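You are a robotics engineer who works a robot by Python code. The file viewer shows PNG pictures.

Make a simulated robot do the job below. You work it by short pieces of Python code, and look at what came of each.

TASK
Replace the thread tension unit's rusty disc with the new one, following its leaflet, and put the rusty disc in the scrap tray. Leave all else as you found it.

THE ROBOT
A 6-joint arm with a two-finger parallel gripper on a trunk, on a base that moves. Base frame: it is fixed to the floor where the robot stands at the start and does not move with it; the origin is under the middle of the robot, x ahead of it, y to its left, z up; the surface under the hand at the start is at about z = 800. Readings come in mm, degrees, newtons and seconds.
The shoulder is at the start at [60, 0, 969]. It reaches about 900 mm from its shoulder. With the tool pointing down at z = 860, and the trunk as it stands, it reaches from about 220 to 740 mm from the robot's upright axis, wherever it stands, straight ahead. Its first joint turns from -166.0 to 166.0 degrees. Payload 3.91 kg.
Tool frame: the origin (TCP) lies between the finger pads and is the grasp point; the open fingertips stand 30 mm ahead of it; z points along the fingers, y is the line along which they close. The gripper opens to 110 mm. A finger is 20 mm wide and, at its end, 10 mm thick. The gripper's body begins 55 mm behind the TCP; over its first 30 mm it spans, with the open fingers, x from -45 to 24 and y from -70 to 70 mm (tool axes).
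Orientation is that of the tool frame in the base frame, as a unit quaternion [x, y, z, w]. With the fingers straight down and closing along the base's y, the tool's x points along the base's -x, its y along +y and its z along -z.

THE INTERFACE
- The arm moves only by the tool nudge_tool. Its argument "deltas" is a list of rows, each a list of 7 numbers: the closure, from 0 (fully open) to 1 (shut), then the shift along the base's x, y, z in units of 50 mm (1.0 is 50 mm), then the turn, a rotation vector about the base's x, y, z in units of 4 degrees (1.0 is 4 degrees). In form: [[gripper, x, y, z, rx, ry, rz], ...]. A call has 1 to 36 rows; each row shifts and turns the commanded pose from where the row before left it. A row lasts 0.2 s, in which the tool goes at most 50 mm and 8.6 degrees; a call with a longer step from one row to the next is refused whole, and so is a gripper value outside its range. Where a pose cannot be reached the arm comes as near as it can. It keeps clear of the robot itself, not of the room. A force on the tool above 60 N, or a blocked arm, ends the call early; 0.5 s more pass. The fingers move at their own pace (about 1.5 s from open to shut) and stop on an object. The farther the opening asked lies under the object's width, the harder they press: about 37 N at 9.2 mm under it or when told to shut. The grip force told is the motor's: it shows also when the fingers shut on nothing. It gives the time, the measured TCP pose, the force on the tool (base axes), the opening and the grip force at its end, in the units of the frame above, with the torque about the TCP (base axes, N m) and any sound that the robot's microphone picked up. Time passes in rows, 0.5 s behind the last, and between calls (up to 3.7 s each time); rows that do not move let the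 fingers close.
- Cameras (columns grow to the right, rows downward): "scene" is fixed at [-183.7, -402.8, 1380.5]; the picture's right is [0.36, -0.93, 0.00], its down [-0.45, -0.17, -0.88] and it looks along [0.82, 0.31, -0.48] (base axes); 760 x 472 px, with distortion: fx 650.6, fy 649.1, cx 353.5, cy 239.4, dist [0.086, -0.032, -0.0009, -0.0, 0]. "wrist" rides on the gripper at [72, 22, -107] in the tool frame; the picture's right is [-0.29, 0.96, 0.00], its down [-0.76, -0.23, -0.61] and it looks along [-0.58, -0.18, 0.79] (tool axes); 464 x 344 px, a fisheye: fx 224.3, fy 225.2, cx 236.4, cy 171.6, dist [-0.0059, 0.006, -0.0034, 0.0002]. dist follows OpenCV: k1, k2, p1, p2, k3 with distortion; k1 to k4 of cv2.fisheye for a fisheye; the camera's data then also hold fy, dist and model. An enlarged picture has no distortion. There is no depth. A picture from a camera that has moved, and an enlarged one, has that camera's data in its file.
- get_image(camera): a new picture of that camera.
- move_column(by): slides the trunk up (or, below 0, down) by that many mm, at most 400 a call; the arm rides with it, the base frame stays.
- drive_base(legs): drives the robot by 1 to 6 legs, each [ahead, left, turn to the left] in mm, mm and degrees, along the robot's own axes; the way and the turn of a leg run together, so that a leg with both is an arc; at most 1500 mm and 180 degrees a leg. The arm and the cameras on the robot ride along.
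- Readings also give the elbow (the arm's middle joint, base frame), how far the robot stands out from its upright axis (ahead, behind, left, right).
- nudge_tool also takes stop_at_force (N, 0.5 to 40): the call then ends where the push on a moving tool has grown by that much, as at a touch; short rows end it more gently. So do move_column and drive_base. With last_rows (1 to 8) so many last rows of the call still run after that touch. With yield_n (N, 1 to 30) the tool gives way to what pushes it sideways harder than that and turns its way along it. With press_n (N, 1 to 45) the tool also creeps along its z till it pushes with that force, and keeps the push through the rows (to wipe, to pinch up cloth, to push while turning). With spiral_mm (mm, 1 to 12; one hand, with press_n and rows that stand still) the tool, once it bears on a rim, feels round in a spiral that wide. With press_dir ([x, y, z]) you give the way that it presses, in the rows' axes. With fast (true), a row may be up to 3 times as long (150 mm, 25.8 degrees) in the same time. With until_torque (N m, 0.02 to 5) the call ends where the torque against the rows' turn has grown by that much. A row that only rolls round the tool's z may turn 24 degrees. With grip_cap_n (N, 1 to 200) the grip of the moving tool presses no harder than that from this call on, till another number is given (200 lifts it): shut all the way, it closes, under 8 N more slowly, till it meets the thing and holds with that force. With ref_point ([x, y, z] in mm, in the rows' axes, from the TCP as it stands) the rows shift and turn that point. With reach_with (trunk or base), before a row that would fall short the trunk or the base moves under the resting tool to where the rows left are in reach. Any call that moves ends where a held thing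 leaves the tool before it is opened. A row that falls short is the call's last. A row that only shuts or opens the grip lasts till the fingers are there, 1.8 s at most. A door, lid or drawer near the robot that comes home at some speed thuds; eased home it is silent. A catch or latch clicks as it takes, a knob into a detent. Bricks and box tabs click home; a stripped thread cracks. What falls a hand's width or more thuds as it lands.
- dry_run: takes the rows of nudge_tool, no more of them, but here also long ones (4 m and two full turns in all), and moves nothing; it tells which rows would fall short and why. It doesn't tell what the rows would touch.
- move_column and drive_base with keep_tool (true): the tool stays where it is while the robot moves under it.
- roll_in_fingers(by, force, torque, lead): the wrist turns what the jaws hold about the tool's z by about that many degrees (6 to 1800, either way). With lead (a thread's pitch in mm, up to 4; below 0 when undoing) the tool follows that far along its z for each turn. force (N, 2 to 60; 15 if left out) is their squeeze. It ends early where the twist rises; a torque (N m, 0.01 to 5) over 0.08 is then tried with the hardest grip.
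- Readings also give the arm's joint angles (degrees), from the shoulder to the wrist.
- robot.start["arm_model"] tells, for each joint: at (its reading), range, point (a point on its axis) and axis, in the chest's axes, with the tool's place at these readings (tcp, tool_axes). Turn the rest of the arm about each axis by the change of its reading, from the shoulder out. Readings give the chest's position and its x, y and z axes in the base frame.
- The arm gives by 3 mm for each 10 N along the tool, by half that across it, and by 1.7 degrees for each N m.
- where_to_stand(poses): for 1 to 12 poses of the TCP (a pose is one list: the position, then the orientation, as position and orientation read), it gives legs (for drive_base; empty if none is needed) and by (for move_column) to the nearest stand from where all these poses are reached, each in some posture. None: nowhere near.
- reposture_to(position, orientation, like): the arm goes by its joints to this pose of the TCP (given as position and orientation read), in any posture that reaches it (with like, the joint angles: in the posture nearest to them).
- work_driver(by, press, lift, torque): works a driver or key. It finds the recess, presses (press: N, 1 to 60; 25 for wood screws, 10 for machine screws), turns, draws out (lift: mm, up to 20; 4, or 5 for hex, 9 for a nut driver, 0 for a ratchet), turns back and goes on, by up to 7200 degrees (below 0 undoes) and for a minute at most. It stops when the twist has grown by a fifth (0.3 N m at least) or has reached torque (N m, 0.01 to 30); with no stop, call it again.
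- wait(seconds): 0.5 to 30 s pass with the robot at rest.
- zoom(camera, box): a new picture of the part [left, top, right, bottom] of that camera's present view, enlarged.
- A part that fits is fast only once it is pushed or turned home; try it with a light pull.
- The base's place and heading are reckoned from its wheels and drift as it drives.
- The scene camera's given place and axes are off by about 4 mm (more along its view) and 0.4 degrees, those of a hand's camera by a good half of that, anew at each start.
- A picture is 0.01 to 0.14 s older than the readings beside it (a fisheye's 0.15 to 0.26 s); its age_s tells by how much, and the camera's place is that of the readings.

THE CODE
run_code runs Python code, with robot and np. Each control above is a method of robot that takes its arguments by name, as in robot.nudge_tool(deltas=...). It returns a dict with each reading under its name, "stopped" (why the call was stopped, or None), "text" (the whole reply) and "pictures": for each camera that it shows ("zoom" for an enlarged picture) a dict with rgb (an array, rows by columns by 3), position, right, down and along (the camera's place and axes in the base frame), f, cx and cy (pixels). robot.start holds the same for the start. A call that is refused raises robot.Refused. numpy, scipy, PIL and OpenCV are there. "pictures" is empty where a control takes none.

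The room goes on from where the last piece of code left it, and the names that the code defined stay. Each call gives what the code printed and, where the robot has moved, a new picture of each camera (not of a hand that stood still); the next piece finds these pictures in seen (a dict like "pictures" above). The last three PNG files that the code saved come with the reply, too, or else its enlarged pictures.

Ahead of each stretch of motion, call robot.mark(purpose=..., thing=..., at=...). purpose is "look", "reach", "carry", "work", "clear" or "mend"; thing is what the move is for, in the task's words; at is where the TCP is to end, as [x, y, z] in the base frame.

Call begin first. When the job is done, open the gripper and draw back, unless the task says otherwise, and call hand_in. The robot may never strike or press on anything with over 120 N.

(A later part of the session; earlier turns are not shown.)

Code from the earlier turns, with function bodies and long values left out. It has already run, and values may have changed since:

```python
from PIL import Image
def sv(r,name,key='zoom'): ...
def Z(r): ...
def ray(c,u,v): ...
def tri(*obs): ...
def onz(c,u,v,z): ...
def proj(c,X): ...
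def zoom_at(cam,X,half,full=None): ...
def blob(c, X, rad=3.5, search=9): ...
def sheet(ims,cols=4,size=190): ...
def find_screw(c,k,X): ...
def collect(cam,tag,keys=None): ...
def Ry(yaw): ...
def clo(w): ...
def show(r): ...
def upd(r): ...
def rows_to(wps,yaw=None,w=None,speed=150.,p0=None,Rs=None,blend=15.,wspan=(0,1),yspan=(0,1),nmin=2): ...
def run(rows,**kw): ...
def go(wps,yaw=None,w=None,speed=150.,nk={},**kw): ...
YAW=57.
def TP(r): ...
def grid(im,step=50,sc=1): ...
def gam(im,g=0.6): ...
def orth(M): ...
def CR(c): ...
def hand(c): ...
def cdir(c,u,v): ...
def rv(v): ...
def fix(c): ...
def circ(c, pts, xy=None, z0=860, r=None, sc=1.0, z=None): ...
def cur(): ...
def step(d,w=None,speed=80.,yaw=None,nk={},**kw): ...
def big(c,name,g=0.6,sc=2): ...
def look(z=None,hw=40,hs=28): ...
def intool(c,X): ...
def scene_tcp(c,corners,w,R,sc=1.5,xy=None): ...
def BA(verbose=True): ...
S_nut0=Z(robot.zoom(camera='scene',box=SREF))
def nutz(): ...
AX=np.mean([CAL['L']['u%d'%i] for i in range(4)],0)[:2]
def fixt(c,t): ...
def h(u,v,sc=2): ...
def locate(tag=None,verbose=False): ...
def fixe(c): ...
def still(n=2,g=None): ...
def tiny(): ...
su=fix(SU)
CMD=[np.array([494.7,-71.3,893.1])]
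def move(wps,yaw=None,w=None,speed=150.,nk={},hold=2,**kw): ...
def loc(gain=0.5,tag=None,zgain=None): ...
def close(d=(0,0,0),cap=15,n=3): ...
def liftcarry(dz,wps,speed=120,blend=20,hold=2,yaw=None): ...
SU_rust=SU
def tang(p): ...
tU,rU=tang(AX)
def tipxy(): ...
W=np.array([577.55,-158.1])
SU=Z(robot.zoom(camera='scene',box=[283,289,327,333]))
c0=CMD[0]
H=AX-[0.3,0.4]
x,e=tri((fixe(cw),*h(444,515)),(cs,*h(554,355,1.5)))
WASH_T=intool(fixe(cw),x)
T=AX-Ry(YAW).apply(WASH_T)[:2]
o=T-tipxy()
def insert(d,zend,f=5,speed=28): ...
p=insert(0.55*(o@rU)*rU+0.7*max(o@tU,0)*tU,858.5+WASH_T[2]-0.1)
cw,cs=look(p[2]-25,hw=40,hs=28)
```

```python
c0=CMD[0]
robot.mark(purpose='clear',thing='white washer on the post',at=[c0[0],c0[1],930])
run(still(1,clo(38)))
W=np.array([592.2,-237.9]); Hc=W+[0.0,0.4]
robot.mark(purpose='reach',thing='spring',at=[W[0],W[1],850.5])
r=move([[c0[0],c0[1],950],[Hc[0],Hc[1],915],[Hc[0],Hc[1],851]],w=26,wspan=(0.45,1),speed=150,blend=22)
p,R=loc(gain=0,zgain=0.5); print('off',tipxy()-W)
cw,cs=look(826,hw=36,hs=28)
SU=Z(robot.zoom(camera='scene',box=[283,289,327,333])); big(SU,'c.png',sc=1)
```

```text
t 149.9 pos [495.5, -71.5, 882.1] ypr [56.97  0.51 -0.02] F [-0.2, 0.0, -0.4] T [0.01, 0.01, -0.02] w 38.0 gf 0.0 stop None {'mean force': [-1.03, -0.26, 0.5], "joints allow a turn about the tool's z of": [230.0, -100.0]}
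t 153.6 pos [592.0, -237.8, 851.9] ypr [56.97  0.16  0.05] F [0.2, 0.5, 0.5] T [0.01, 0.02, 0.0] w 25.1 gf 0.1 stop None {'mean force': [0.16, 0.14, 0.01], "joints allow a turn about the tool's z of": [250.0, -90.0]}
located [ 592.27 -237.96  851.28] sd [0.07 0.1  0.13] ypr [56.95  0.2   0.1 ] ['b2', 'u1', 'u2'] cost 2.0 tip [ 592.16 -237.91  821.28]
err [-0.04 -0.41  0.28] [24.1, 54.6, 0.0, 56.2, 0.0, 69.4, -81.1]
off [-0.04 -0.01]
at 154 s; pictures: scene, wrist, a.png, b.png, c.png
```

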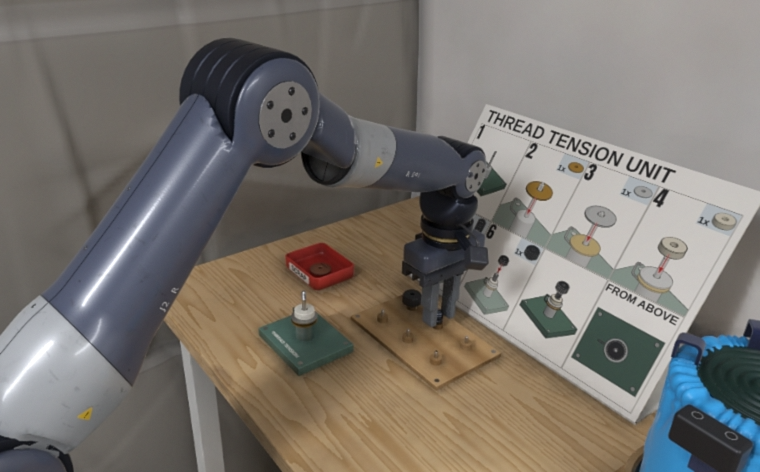

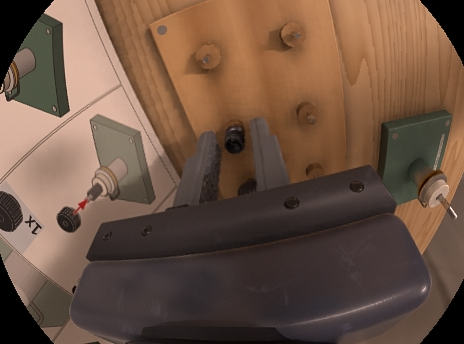

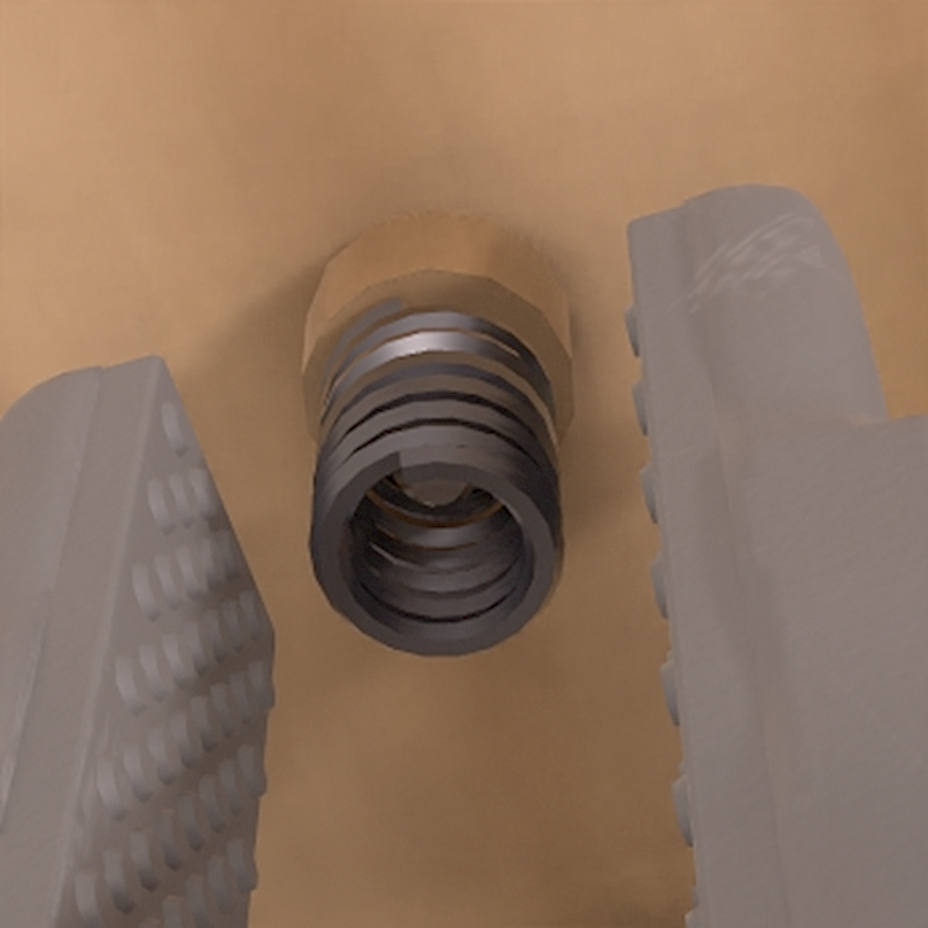

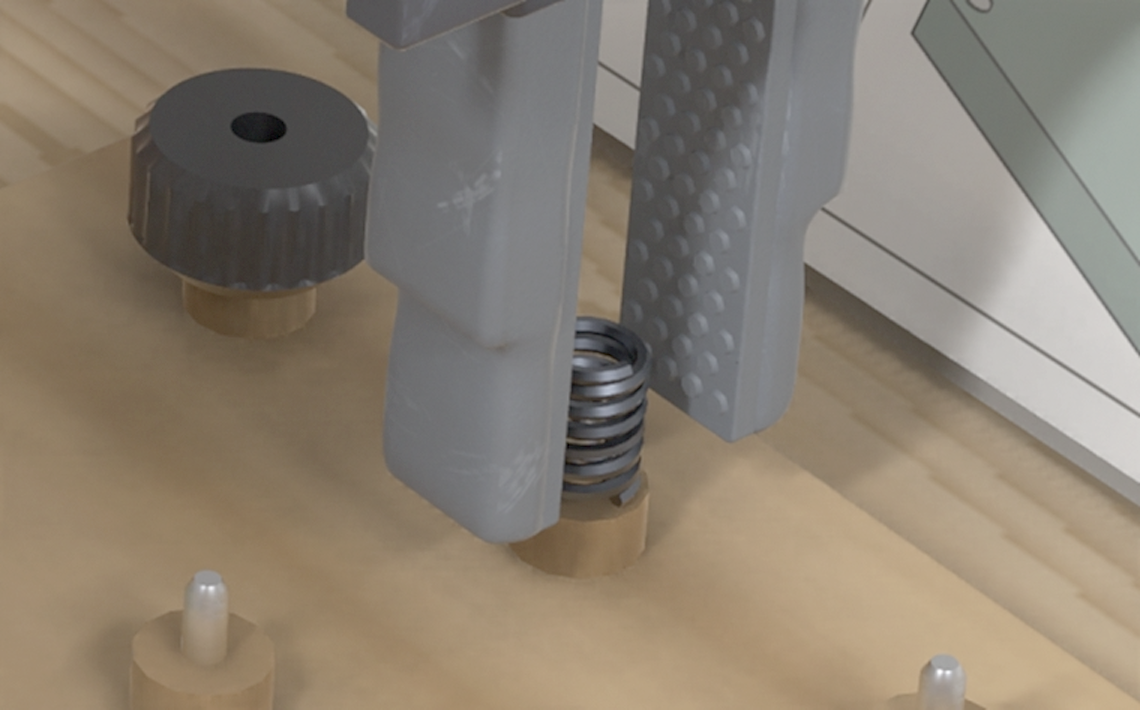

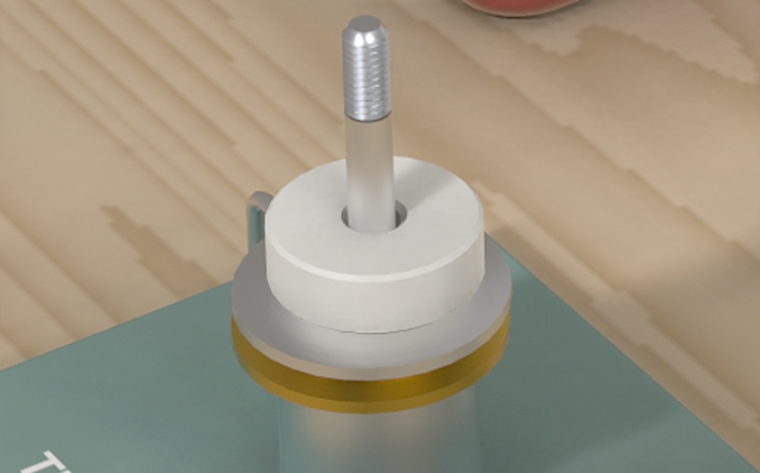

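```python
x=onz(fixe(cw),*h(437,553),835.0); SPR_T=intool(fixe(cw),x); print(x,SPR_T)
r=close(cap=10)
T=AX-Ry(YAW).apply([SPR_T[0],0,0])[:2]; c0=CMD[0]; H=T+[0.5,-0.3]
robot.mark(purpose='carry',thing='spring onto the post',at=[T[0],T[1],894.5])
r=move([[c0[0],c0[1],935],[H[0],H[1],958],[H[0],H[1],929.5]],speed=125,blend=22)
p,R=loc(gain=0,zgain=0.5,tag='we'); o=T-tipxy(); print('need r,t',o@rU,o@tU)
cw,cs=look(897,hw=32,hs=26)
```

```text
[ 591.67 -238.57  835.  ] [ 0.83  0.11 16.28]
t 155.4 pos [592.3, -238.7, 852.2] ypr [57.07  0.41  0.04] F [-0.5, 0.5, 0.3] T [0.03, 0.04, 0.02] w 12.7 gf 9.3 stop None {'mean force': [0.06, -0.16, -0.03], "joints allow a turn about the tool's z of": [250.0, -90.0]}
t 159.5 pos [495.3, -72.8, 929.4] ypr [57.07  0.41  0.04] F [0.5, 0.2, -0.6] T [0.0, -0.02, -0.02] w 12.7 gf 9.1 stop None {'mean force': [0.03, -0.08, -0.29], "joints allow a turn about the tool's z of": [230.0, -100.0]}
located [494.3  -72.32 929.72] sd [0.09 0.11 0.13] ypr [56.97  0.42  0.09] ['b0', 'b3', 'u0', 'u1', 'u2'] cost 3.4 tip [494.08 -72.27 899.72]
err [-0.71 -0.86  0.22] [9.5, 28.8, 0.0, 85.9, 0.0, 65.8, -66.5]
need r,t 0.013432135030655126 1.1786098056223389
at 160 s; pictures: scene, wrist, a.png, b.png
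```

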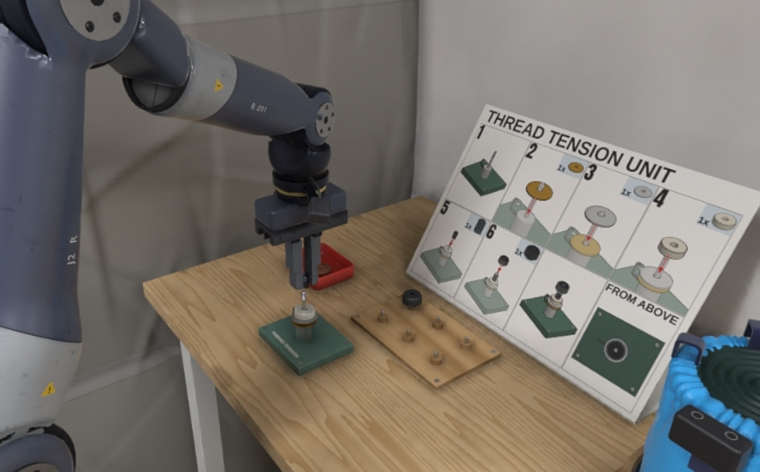

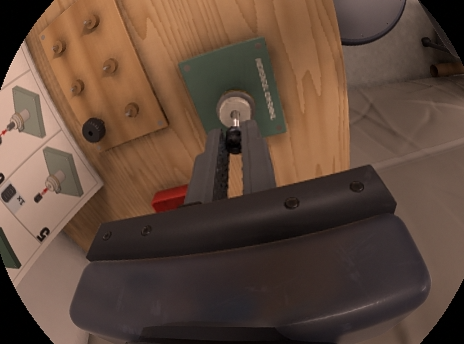

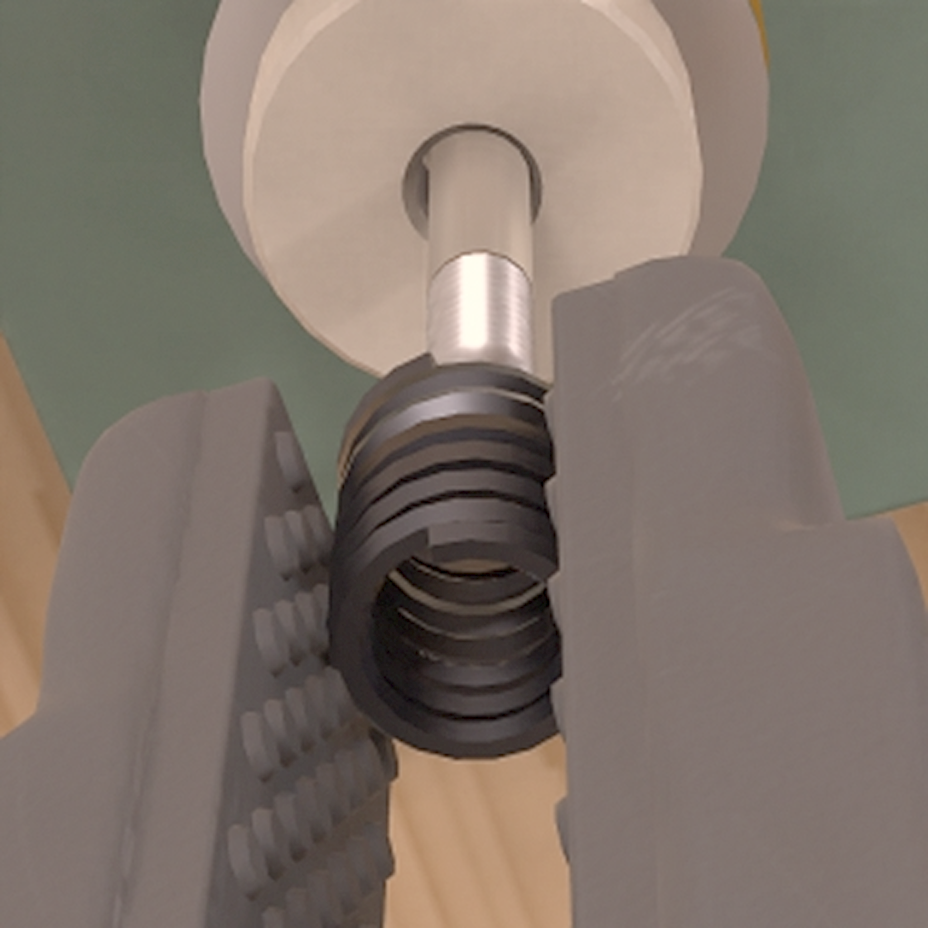

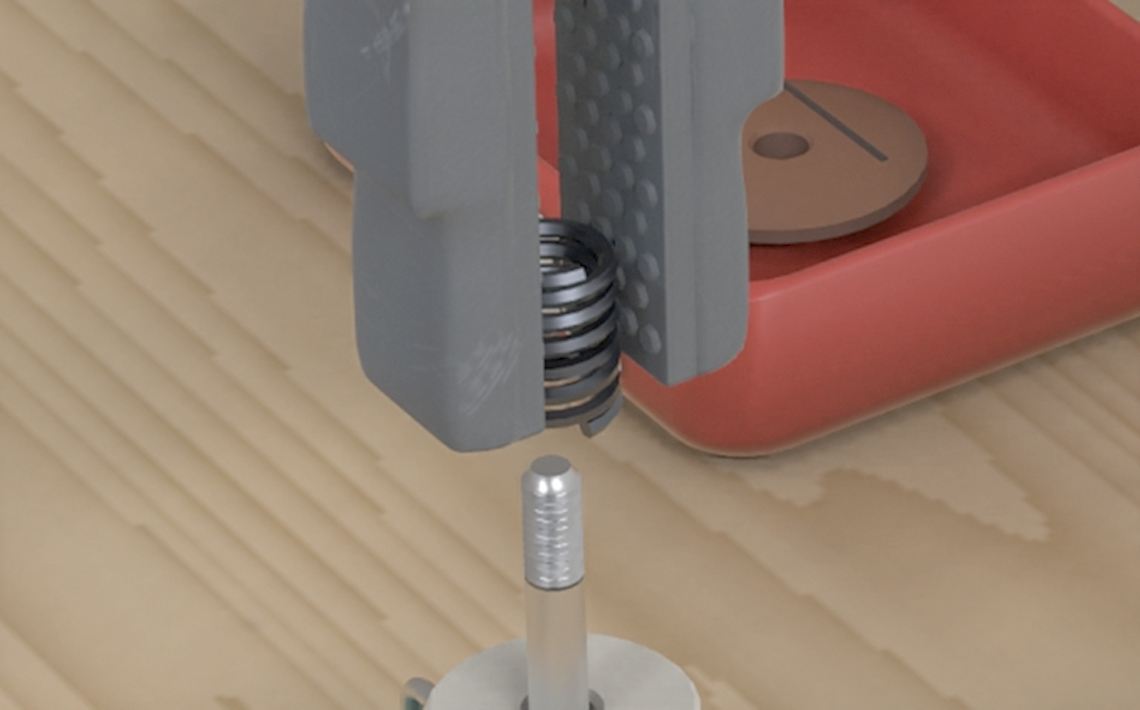

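```python
p=insert(0.75*tU,894.6,f=3.5)
cw,cs=look(p[2]-22,hw=34,hs=26)
```

```text
t 162.3 pos [494.9, -71.3, 895.1] ypr [57.07  0.41  0.04] F [0.4, -1.7, 0.6] T [-0.01, 0.01, 0.03] w 12.7 gf 9.4 stop None {'mean force': [-0.6, -0.26, -0.01], "joints allow a turn about the tool's z of": [230.0, -100.0]}
located [495.3  -70.57 894.39] sd [0.07 0.08 0.12] ypr [56.93  0.46  0.07] ['b0', 'b3', 'u0', 'u1', 'u2'] cost 2.9 tip [495.06 -70.54 864.39]
err [ 0.15  0.14 -0.21] [9.3, 31.7, 0.0, 88.3, 0.0, 60.4, -66.2]
off [0.77 0.57]
at 162 s; pictures: scene, wrist, a.png, b.png
```

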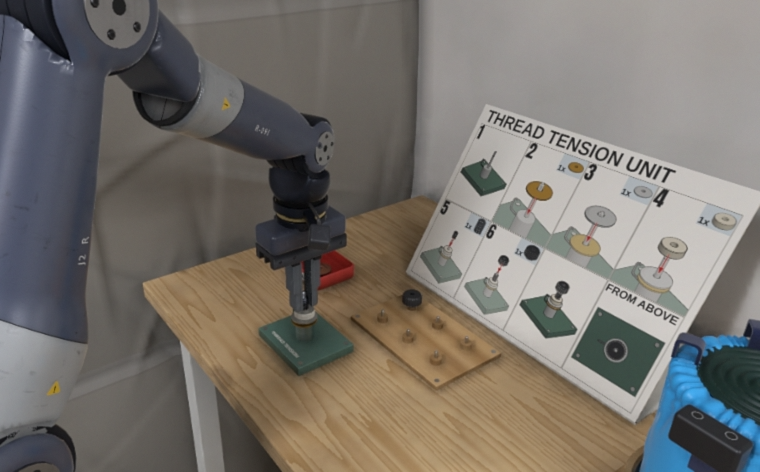

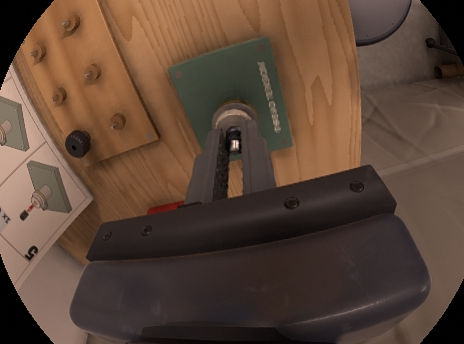

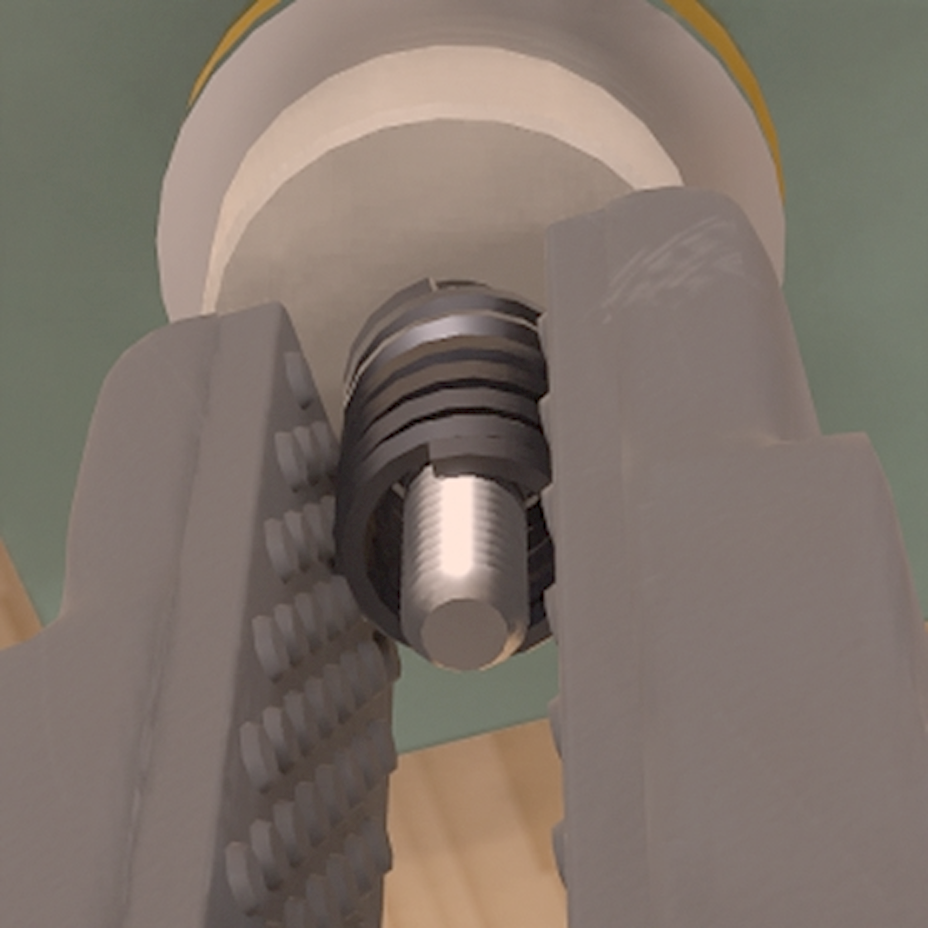

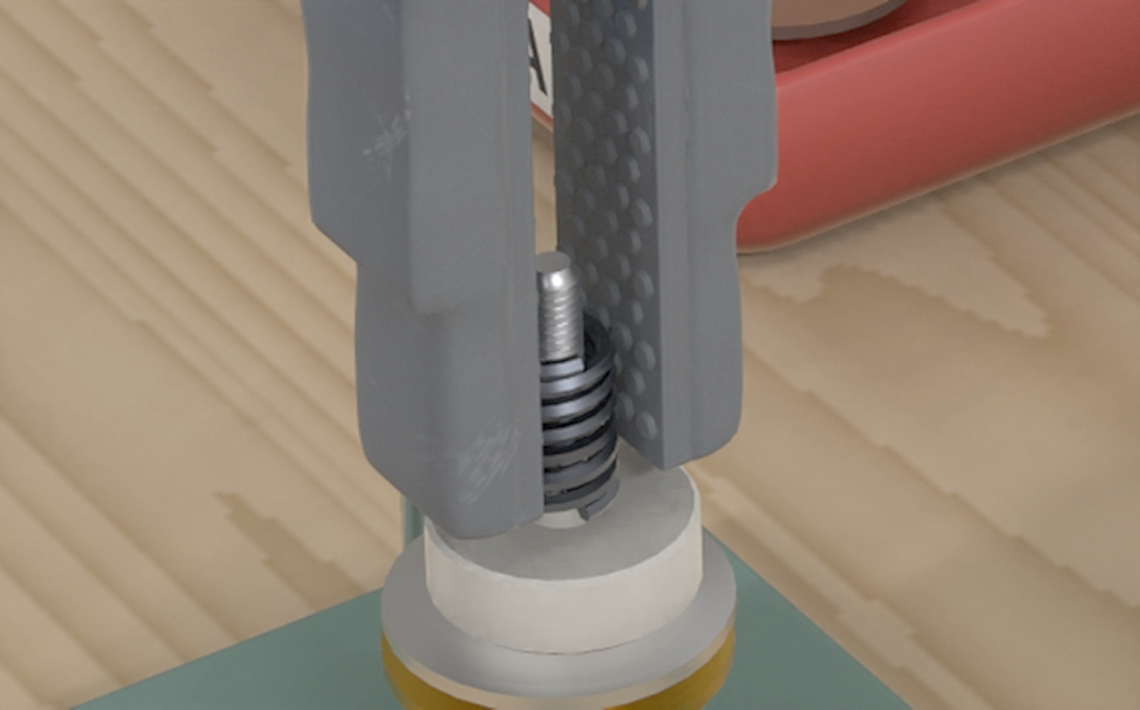

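```python
c0=CMD[0]
robot.mark(purpose='clear',thing='spring on the post',at=[c0[0],c0[1],930])
run([[1.0,0,0,-0.7/50,0,0,0]]+still(1,clo(26))); CMD[0]=c0=c0-[0,0,0.7]
W=np.array([624.24,-189.55]); Hc=W+[-0.1,0.5]
robot.mark(purpose='reach',thing='nut',at=[W[0],W[1],845.5])
r=move([[c0[0],c0[1],950],[Hc[0],Hc[1],915],[Hc[0],Hc[1],845.5]],yaw=YAW,w=41,wspan=(0.25,1),speed=150,blend=22)
p,R=loc(gain=0,zgain=0.5); print('off',tipxy()-W)
cw,cs=look(826,hw=40,hs=28)
SU2=Z(robot.zoom(camera='scene',box=[283,285,327,329])); Image.fromarray(gam(np.hstack([su['rgb'][:,130:630],SU2['rgb'][:,130:630]]))).save('c.png')
```

```text
t 163.0 pos [494.7, -71.3, 894.6] ypr [57.07  0.41  0.04] F [-1.8, -0.2, -0.2] T [0.02, -0.02, 0.0] w 25.4 gf 0.0 stop None {"joints allow a turn about the tool's z of": [230.0, -100.0]}
t 166.5 pos [623.9, -188.8, 845.7] ypr [56.97  0.09 -0.31] F [-0.7, 0.2, -0.2] T [0.01, -0.02, 0.02] w 40.3 gf 0.0 stop None {'mean force': [0.11, 0.06, -0.19], "joints allow a turn about the tool's z of": [240.0, -90.0]}
located [ 625.09 -189.52  845.15] sd [0.08 0.08 0.11] ypr [56.95  0.05 -0.04] ['b0', 'b3', 'u1', 'u2'] cost 4.5 tip [ 625.06 -189.55  815.15]
err [ 0.92 -0.5  -0.35] [18.5, 56.8, 0.0, 53.0, -0.2, 70.1, -75.5]
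off [0.82 0.  ]
at 167 s; pictures: scene, wrist, a.png, b.png, c.png
```

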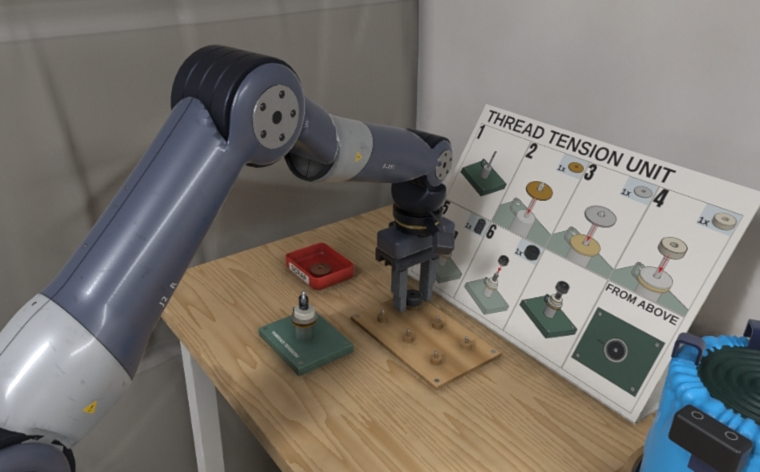

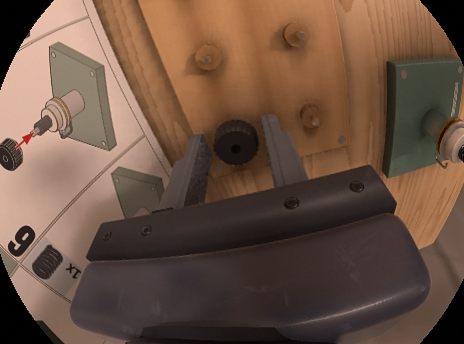

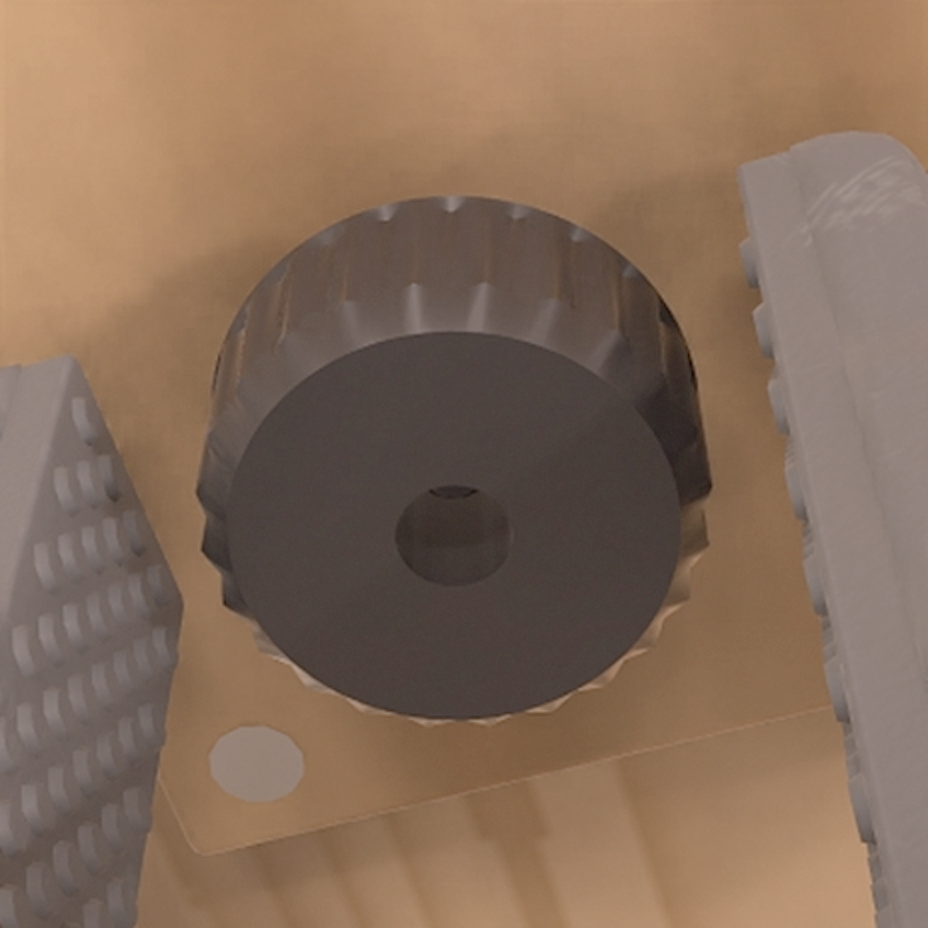

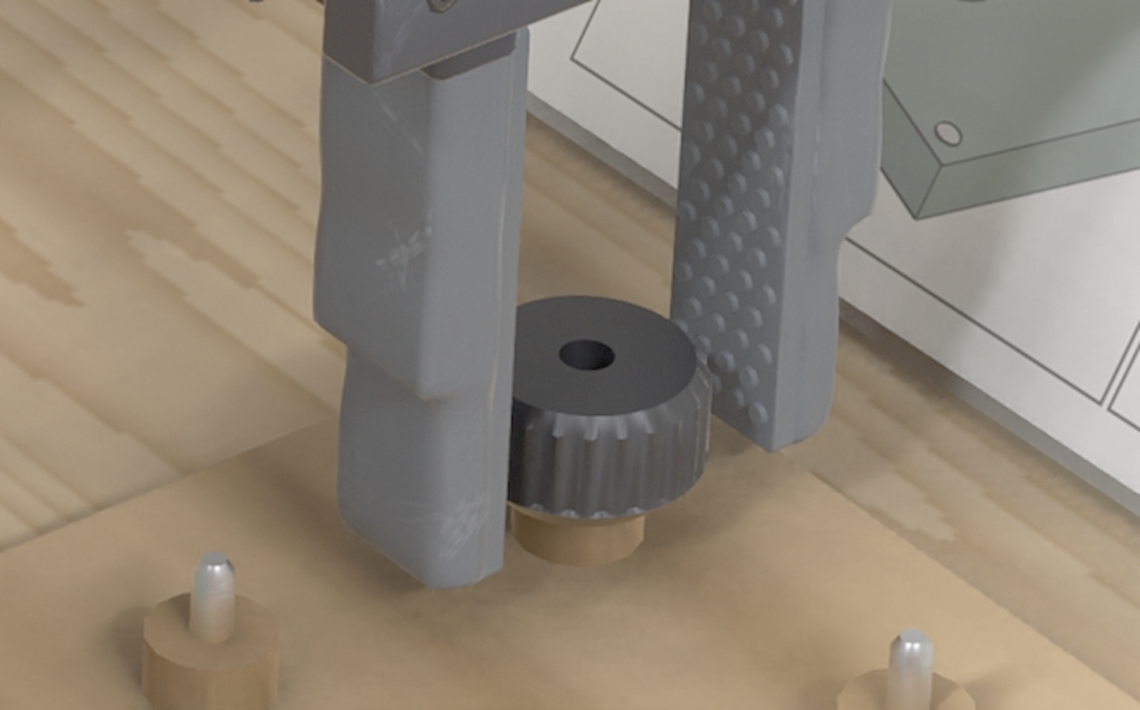

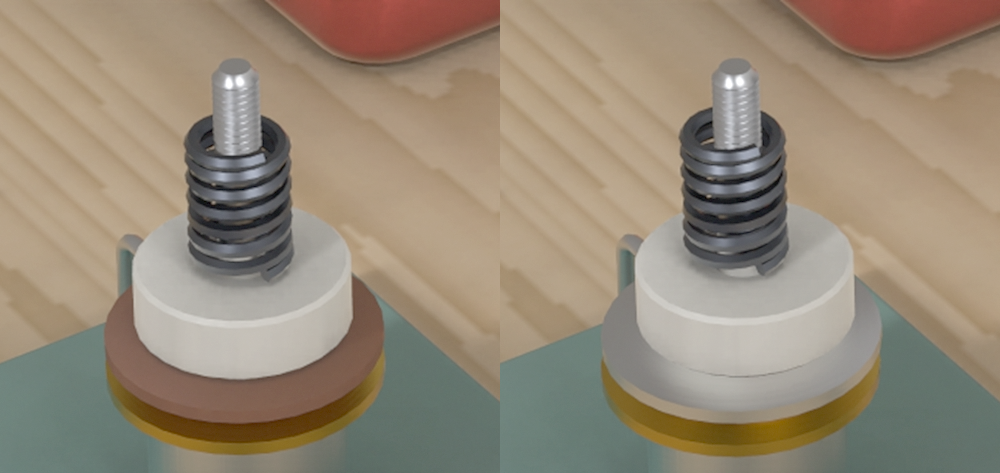

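```python
r=close(cap=25)
c0=CMD[0]; H=AX+[0.7,0.4]
robot.mark(purpose='carry',thing='nut onto the post',at=[AX[0],AX[1],913])
r=move([[c0[0],c0[1],925],[H[0],H[1],952],[H[0],H[1],923.5]],speed=125,blend=22)
p,R=loc(gain=0,zgain=0.5,tag='wf')
cw,cs=look(900,hw=40,hs=28)
```

```text
t 167.9 pos [624.0, -188.3, 845.5] ypr [56.97 -0.1   0.05] F [0.2, 1.4, -0.1] T [0.03, -0.01, -0.03] w 28.6 gf 20.9 stop None {'mean force': [-0.19, 0.16, 0.06], "joints allow a turn about the tool's z of": [240.0, -90.0]}
t 171.8 pos [494.1, -72.9, 922.8] ypr [56.97 -0.1   0.05] F [0.3, 0.2, -0.3] T [0.03, 0.01, -0.03] w 28.6 gf 20.8 stop None {'mean force': [-0.03, -0.28, 0.04], "joints allow a turn about the tool's z of": [230.0, -100.0]}
located [495.37 -72.45 922.79] sd [0.09 0.1  0.13] ypr [56.95 -0.08 -0.01] ['b0', 'b3', 'u0', 'u1', 'u2'] cost 2.2 tip [495.4  -72.46 892.79]
err [ 0.87 -1.05 -0.71] [9.5, 29.1, 0.0, 86.7, -0.1, 64.2, -66.4]
at 172 s; pictures: scene, wrist, a.png, b.png
```

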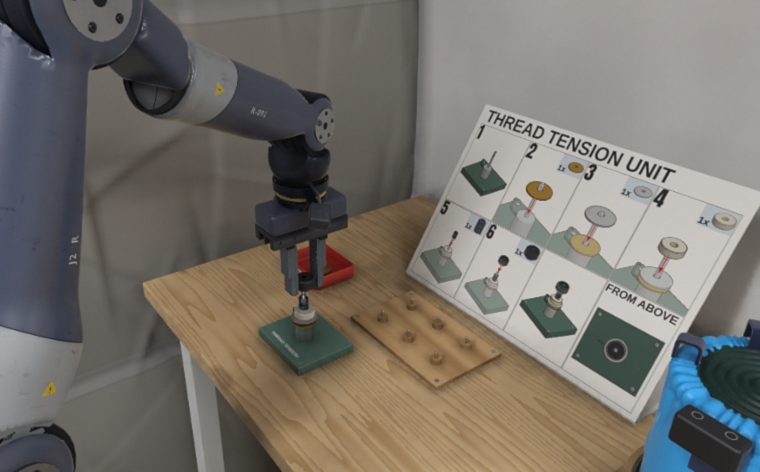

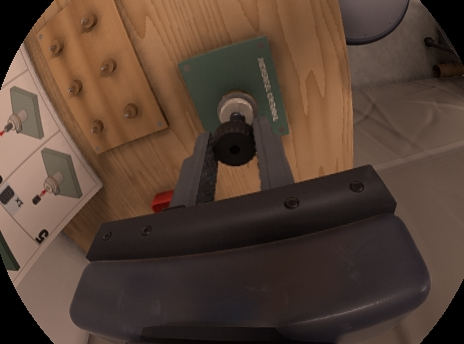

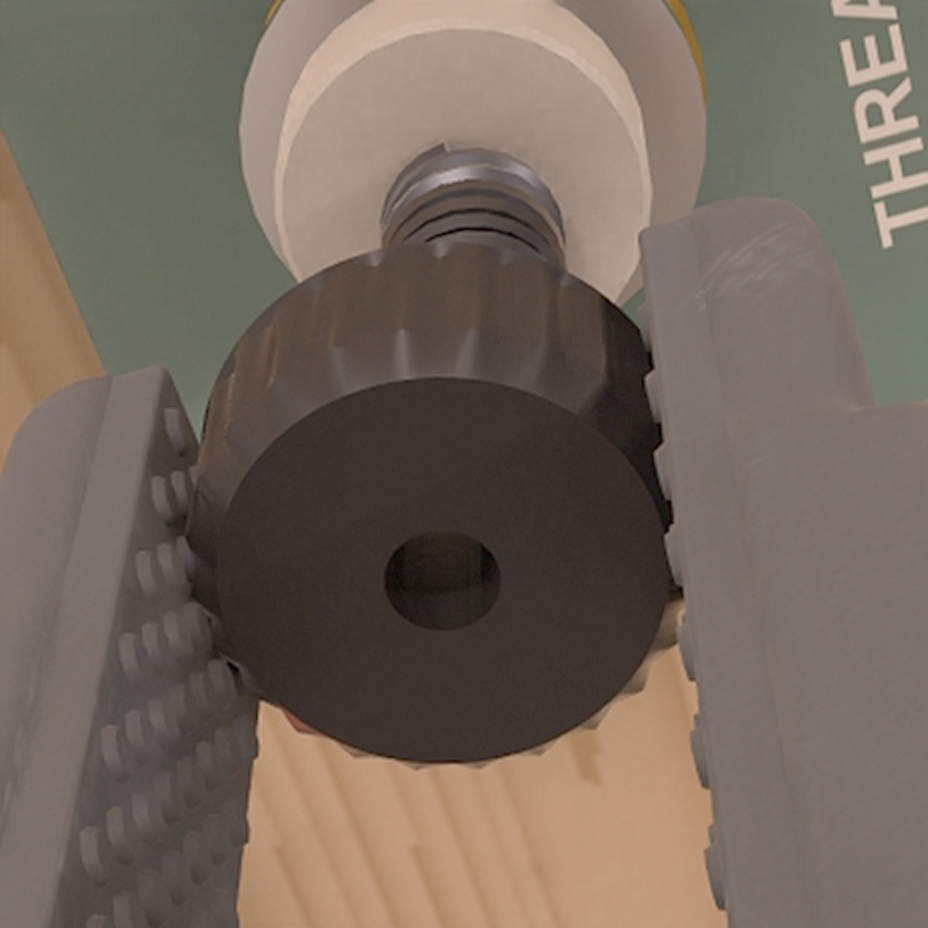

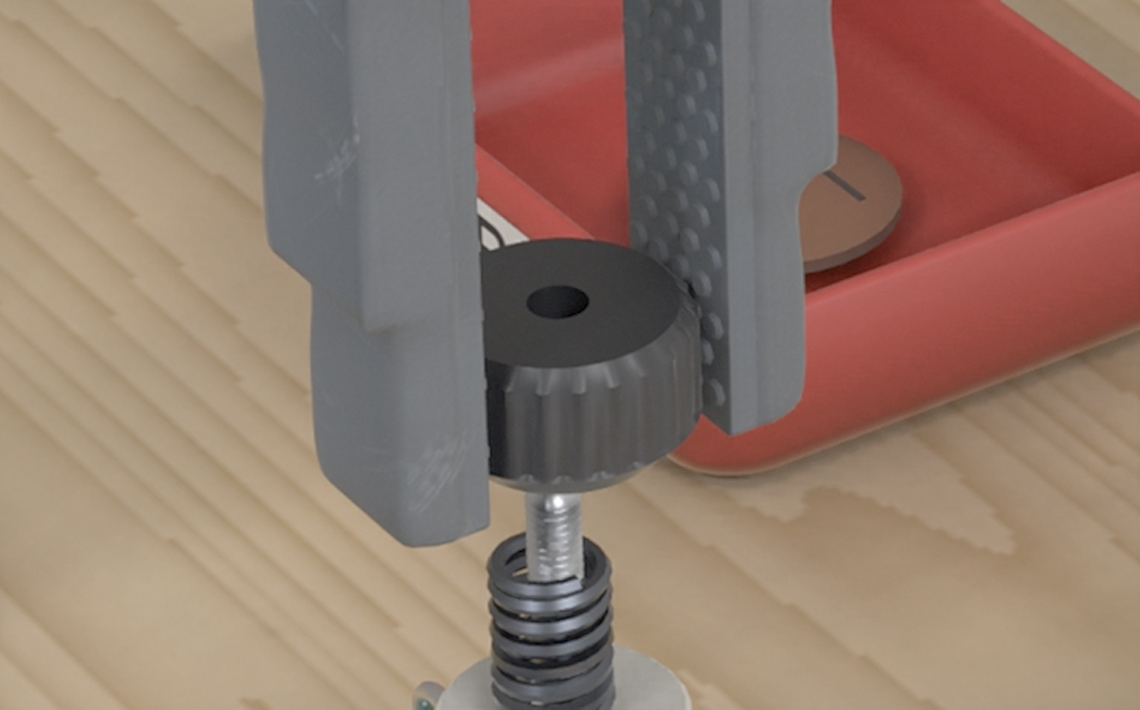

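```python
x,e=tri((fixe(cw),*h(442.5,580)),(cs,*h(557.5,302,1.5))); NUT_T=intool(fixe(cw),x); print(x,e,NUT_T)
T=AX-Ry(YAW).apply(NUT_T)[:2]; o=T-tipxy(); print('need r,t',o@rU,o@tU)
d=0.55*(o@rU)*rU+0.7*max(o@tU,0)*tU; c0=CMD[0]
r=move([c0+[*d,-1.5],c0+[*d,-4.5]],speed=12,blend=1,nk=dict(stop_at_force=4))
p,R=loc(gain=0,zgain=0.5); o=T-tipxy(); print('need r,t',o@rU,o@tU); tiny()
```

```text
[495.25 -72.53 910.3 ] [0.01, 0.01] [ 0.13  0.08 12.49]
need r,t -1.5294577622690888 0.47984851339772516
t 173.0 pos [493.8, -72.6, 918.2] ypr [56.97 -0.1   0.05] F [-0.5, -0.2, 0.6] T [0.01, 0.03, 0.02] w 28.6 gf 20.7 stop None {'mean force': [-0.15, -0.18, -0.1], "joints allow a turn about the tool's z of": [230.0, -100.0]}
located [493.41 -71.55 918.4 ] sd [0.09 0.1  0.18] ypr [56.98 -0.05 -0.07] ['b0', 'b3', 'u1', 'u2'] cost 0.9 tip [493.44 -71.59 888.4 ]
err [-0.32 -0.65 -0.24] [9.4, 29.2, 0.0, 87.4, -0.1, 63.4, -66.4]
need r,t 0.552522856333334 -0.05458512250901198
at 173 s; pictures: scene, wrist
```

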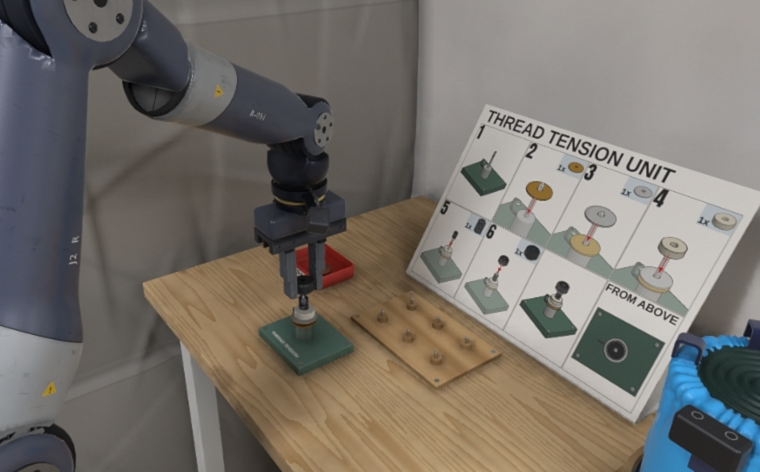

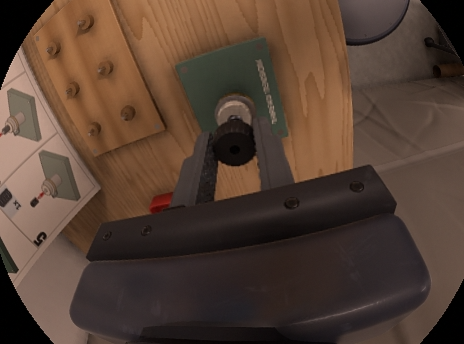

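```python
c0=CMD[0]; d=0.15*rU
rows=[[1.0,float(d[0]/50),float(d[1]/50),-1/50,0,0,0]]+[[1.0,0,0,-1/50,0,0,0]]*8+still(2)
r=run(rows,stop_at_force=4); CMD[0]=c0+[*d,-9]
if r['stopped']: upd(robot.wait(seconds=0.5))
p,R=loc(gain=0,zgain=1); o=T-tipxy(); print('need r,t',o@rU,o@tU)
cw,cs=look(892,hw=40,hs=28)
S1=nutz(); Image.fromarray(gam(np.hstack([S_nut0['rgb'],S1['rgb']]))).save('c.png')
```

```text
t 175.1 pos [493.3, -71.3, 913.4] ypr [56.97  0.15 -0.21] F [-1.6, -0.5, 0.8] T [-0.03, -0.03, 0.01] w 28.6 gf 21.7 stop stopped in row 8: the force on the tool changed by as much as was asked; the commanded pose now lies on the row's line, as far along as the tool got {"joints allow a turn about the tool's z of": [230.0, -100.0], 'stopped in row 8': "the force on the tool changed by as much as was asked; the commanded pose now lies on the row's line, as far along as the tool got"}
t 175.6 pos [493.3, -71.3, 913.4] ypr [56.97  0.19 -0.37] F [-2.4, -0.3, 1.6] T [-0.01, -0.02, 0.01] w 28.6 gf 21.4 stop None {'mean force': [-2.39, -1.01, 1.8]}
located [493.97 -71.51 912.08] sd [0.09 0.1  0.17] ypr [56.97  0.15 -0.16] ['b0', 'b3', 'u1', 'u2'] cost 4.0 tip [493.89 -71.6  882.08]
err [-0.02 -0.64  2.56] [9.3, 29.9, 0.0, 87.5, -0.2, 62.7, -66.2]
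need r,t 0.10179817986501122 -0.12234328165457038
nut rise 4.035793805941063 side px -1 score 0.9842895
at 176 s; pictures: scene, wrist, a.png, b.png, c.png
```

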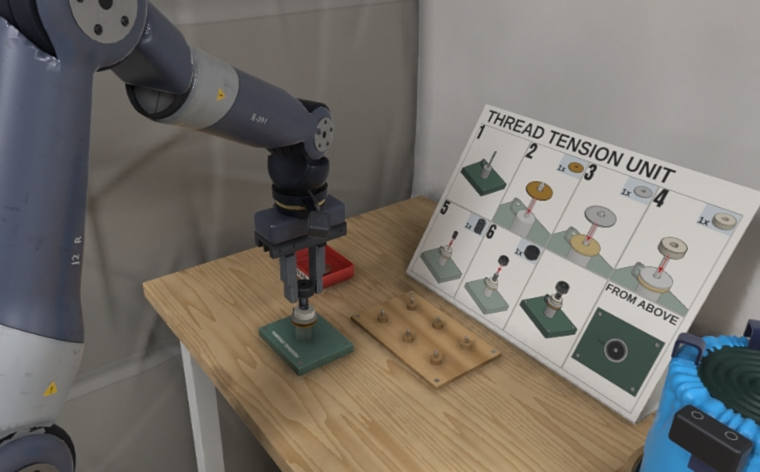

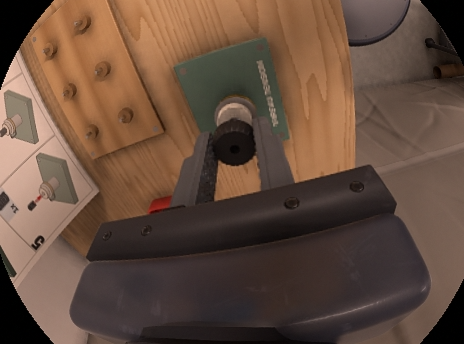

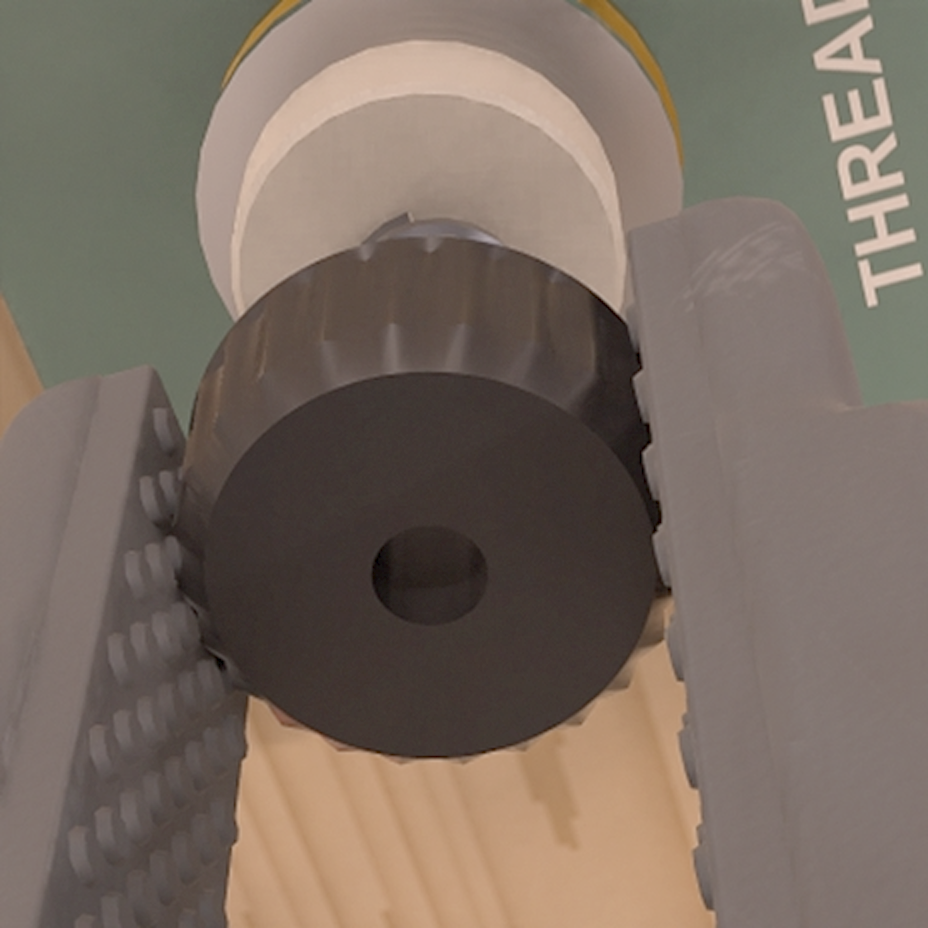

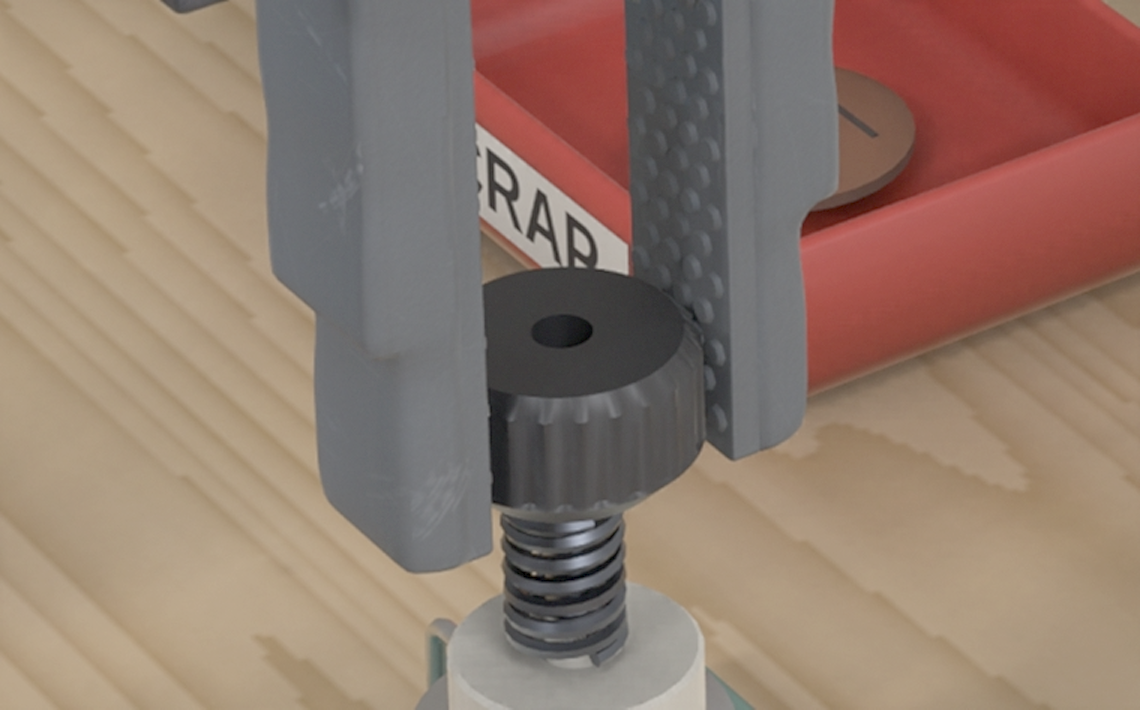

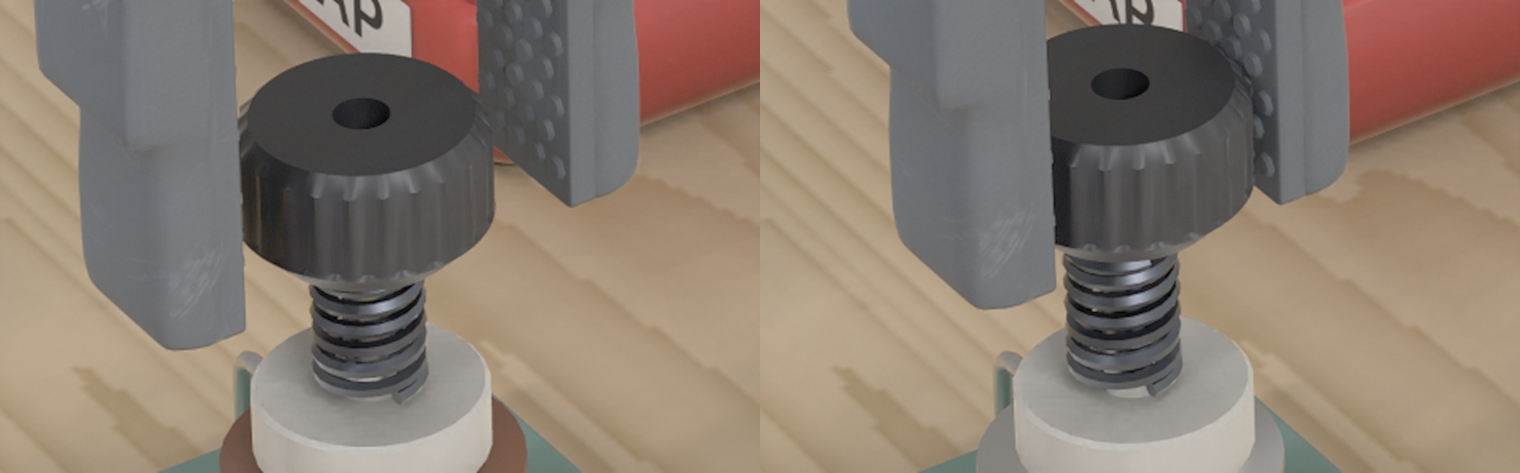

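```python
robot.mark(purpose='work',thing='nut of the thread tension unit',at=[AX[0],AX[1],908])
r=upd(robot.roll_in_fingers(by=1080,force=15,lead=1.0)); print(r['text'])
upd(robot.wait(seconds=0.5))
cw,cs=look(890,hw=40,hs=28)
S1=nutz(); Image.fromarray(gam(np.hstack([S_nut0['rgb'],S1['rgb']]))).save('c.png')
```

```text
t 214.8 pos [493.3, -70.8, 908.9] ypr [-123.95   -0.01   -0.26] F [0.0, -1.0, -0.5] T [-0.03, 0.02, 0.01] w 45.0 gf 0.1 stop None {'mean force': [0.86, 0.32, -0.43], 'fingers rolled': 1080.0, 'strokes': 7}
time: 214.8
position: [493.3, -70.8, 908.9]
orientation: [0.883, 0.47, -0.001, 0.002]
wrist_force: [0.0, -1.0, -0.5]
mean force: [0.86, 0.32, -0.43]
wrist_torque: [-0.03, 0.02, 0.01]
gripper_width: 45.0
grip_force: 0.1
joint angles: [9.4, 30.0, 0.0, 88.0, -0.3, 61.9, 114.8]
elbow: [215.9, -25.6, 1301.5]
trunk travel left (down, up): [-409.0, 181.0]
robot x, y, heading: [-0.5, 1.1, 0.2]
stands out: [577.0, 296.0, 296.0, 296.0]
chest position: [0.9, -0.0, 968.1]
chest axes: [[1.0, 0.0, -0.0007], [0.0, 1.0, -0.0003], [0.0007, 0.0003, 1.0]]
fingers rolled: 1080.0
strokes: 7
t 215.3 pos [493.3, -70.8, 908.8] ypr [-123.95   -0.01   -0.26] F [0.1, 0.2, -0.8] T [-0.02, 0.02, 0.0] w 45.0 gf 0.2 stop None {'mean force': [-0.2, 0.21, 0.04]}
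nut rise 1.0117482450321644 side px 0 score 0.9831533
at 215 s; pictures: scene, wrist, a.png, b.png, c.png
```

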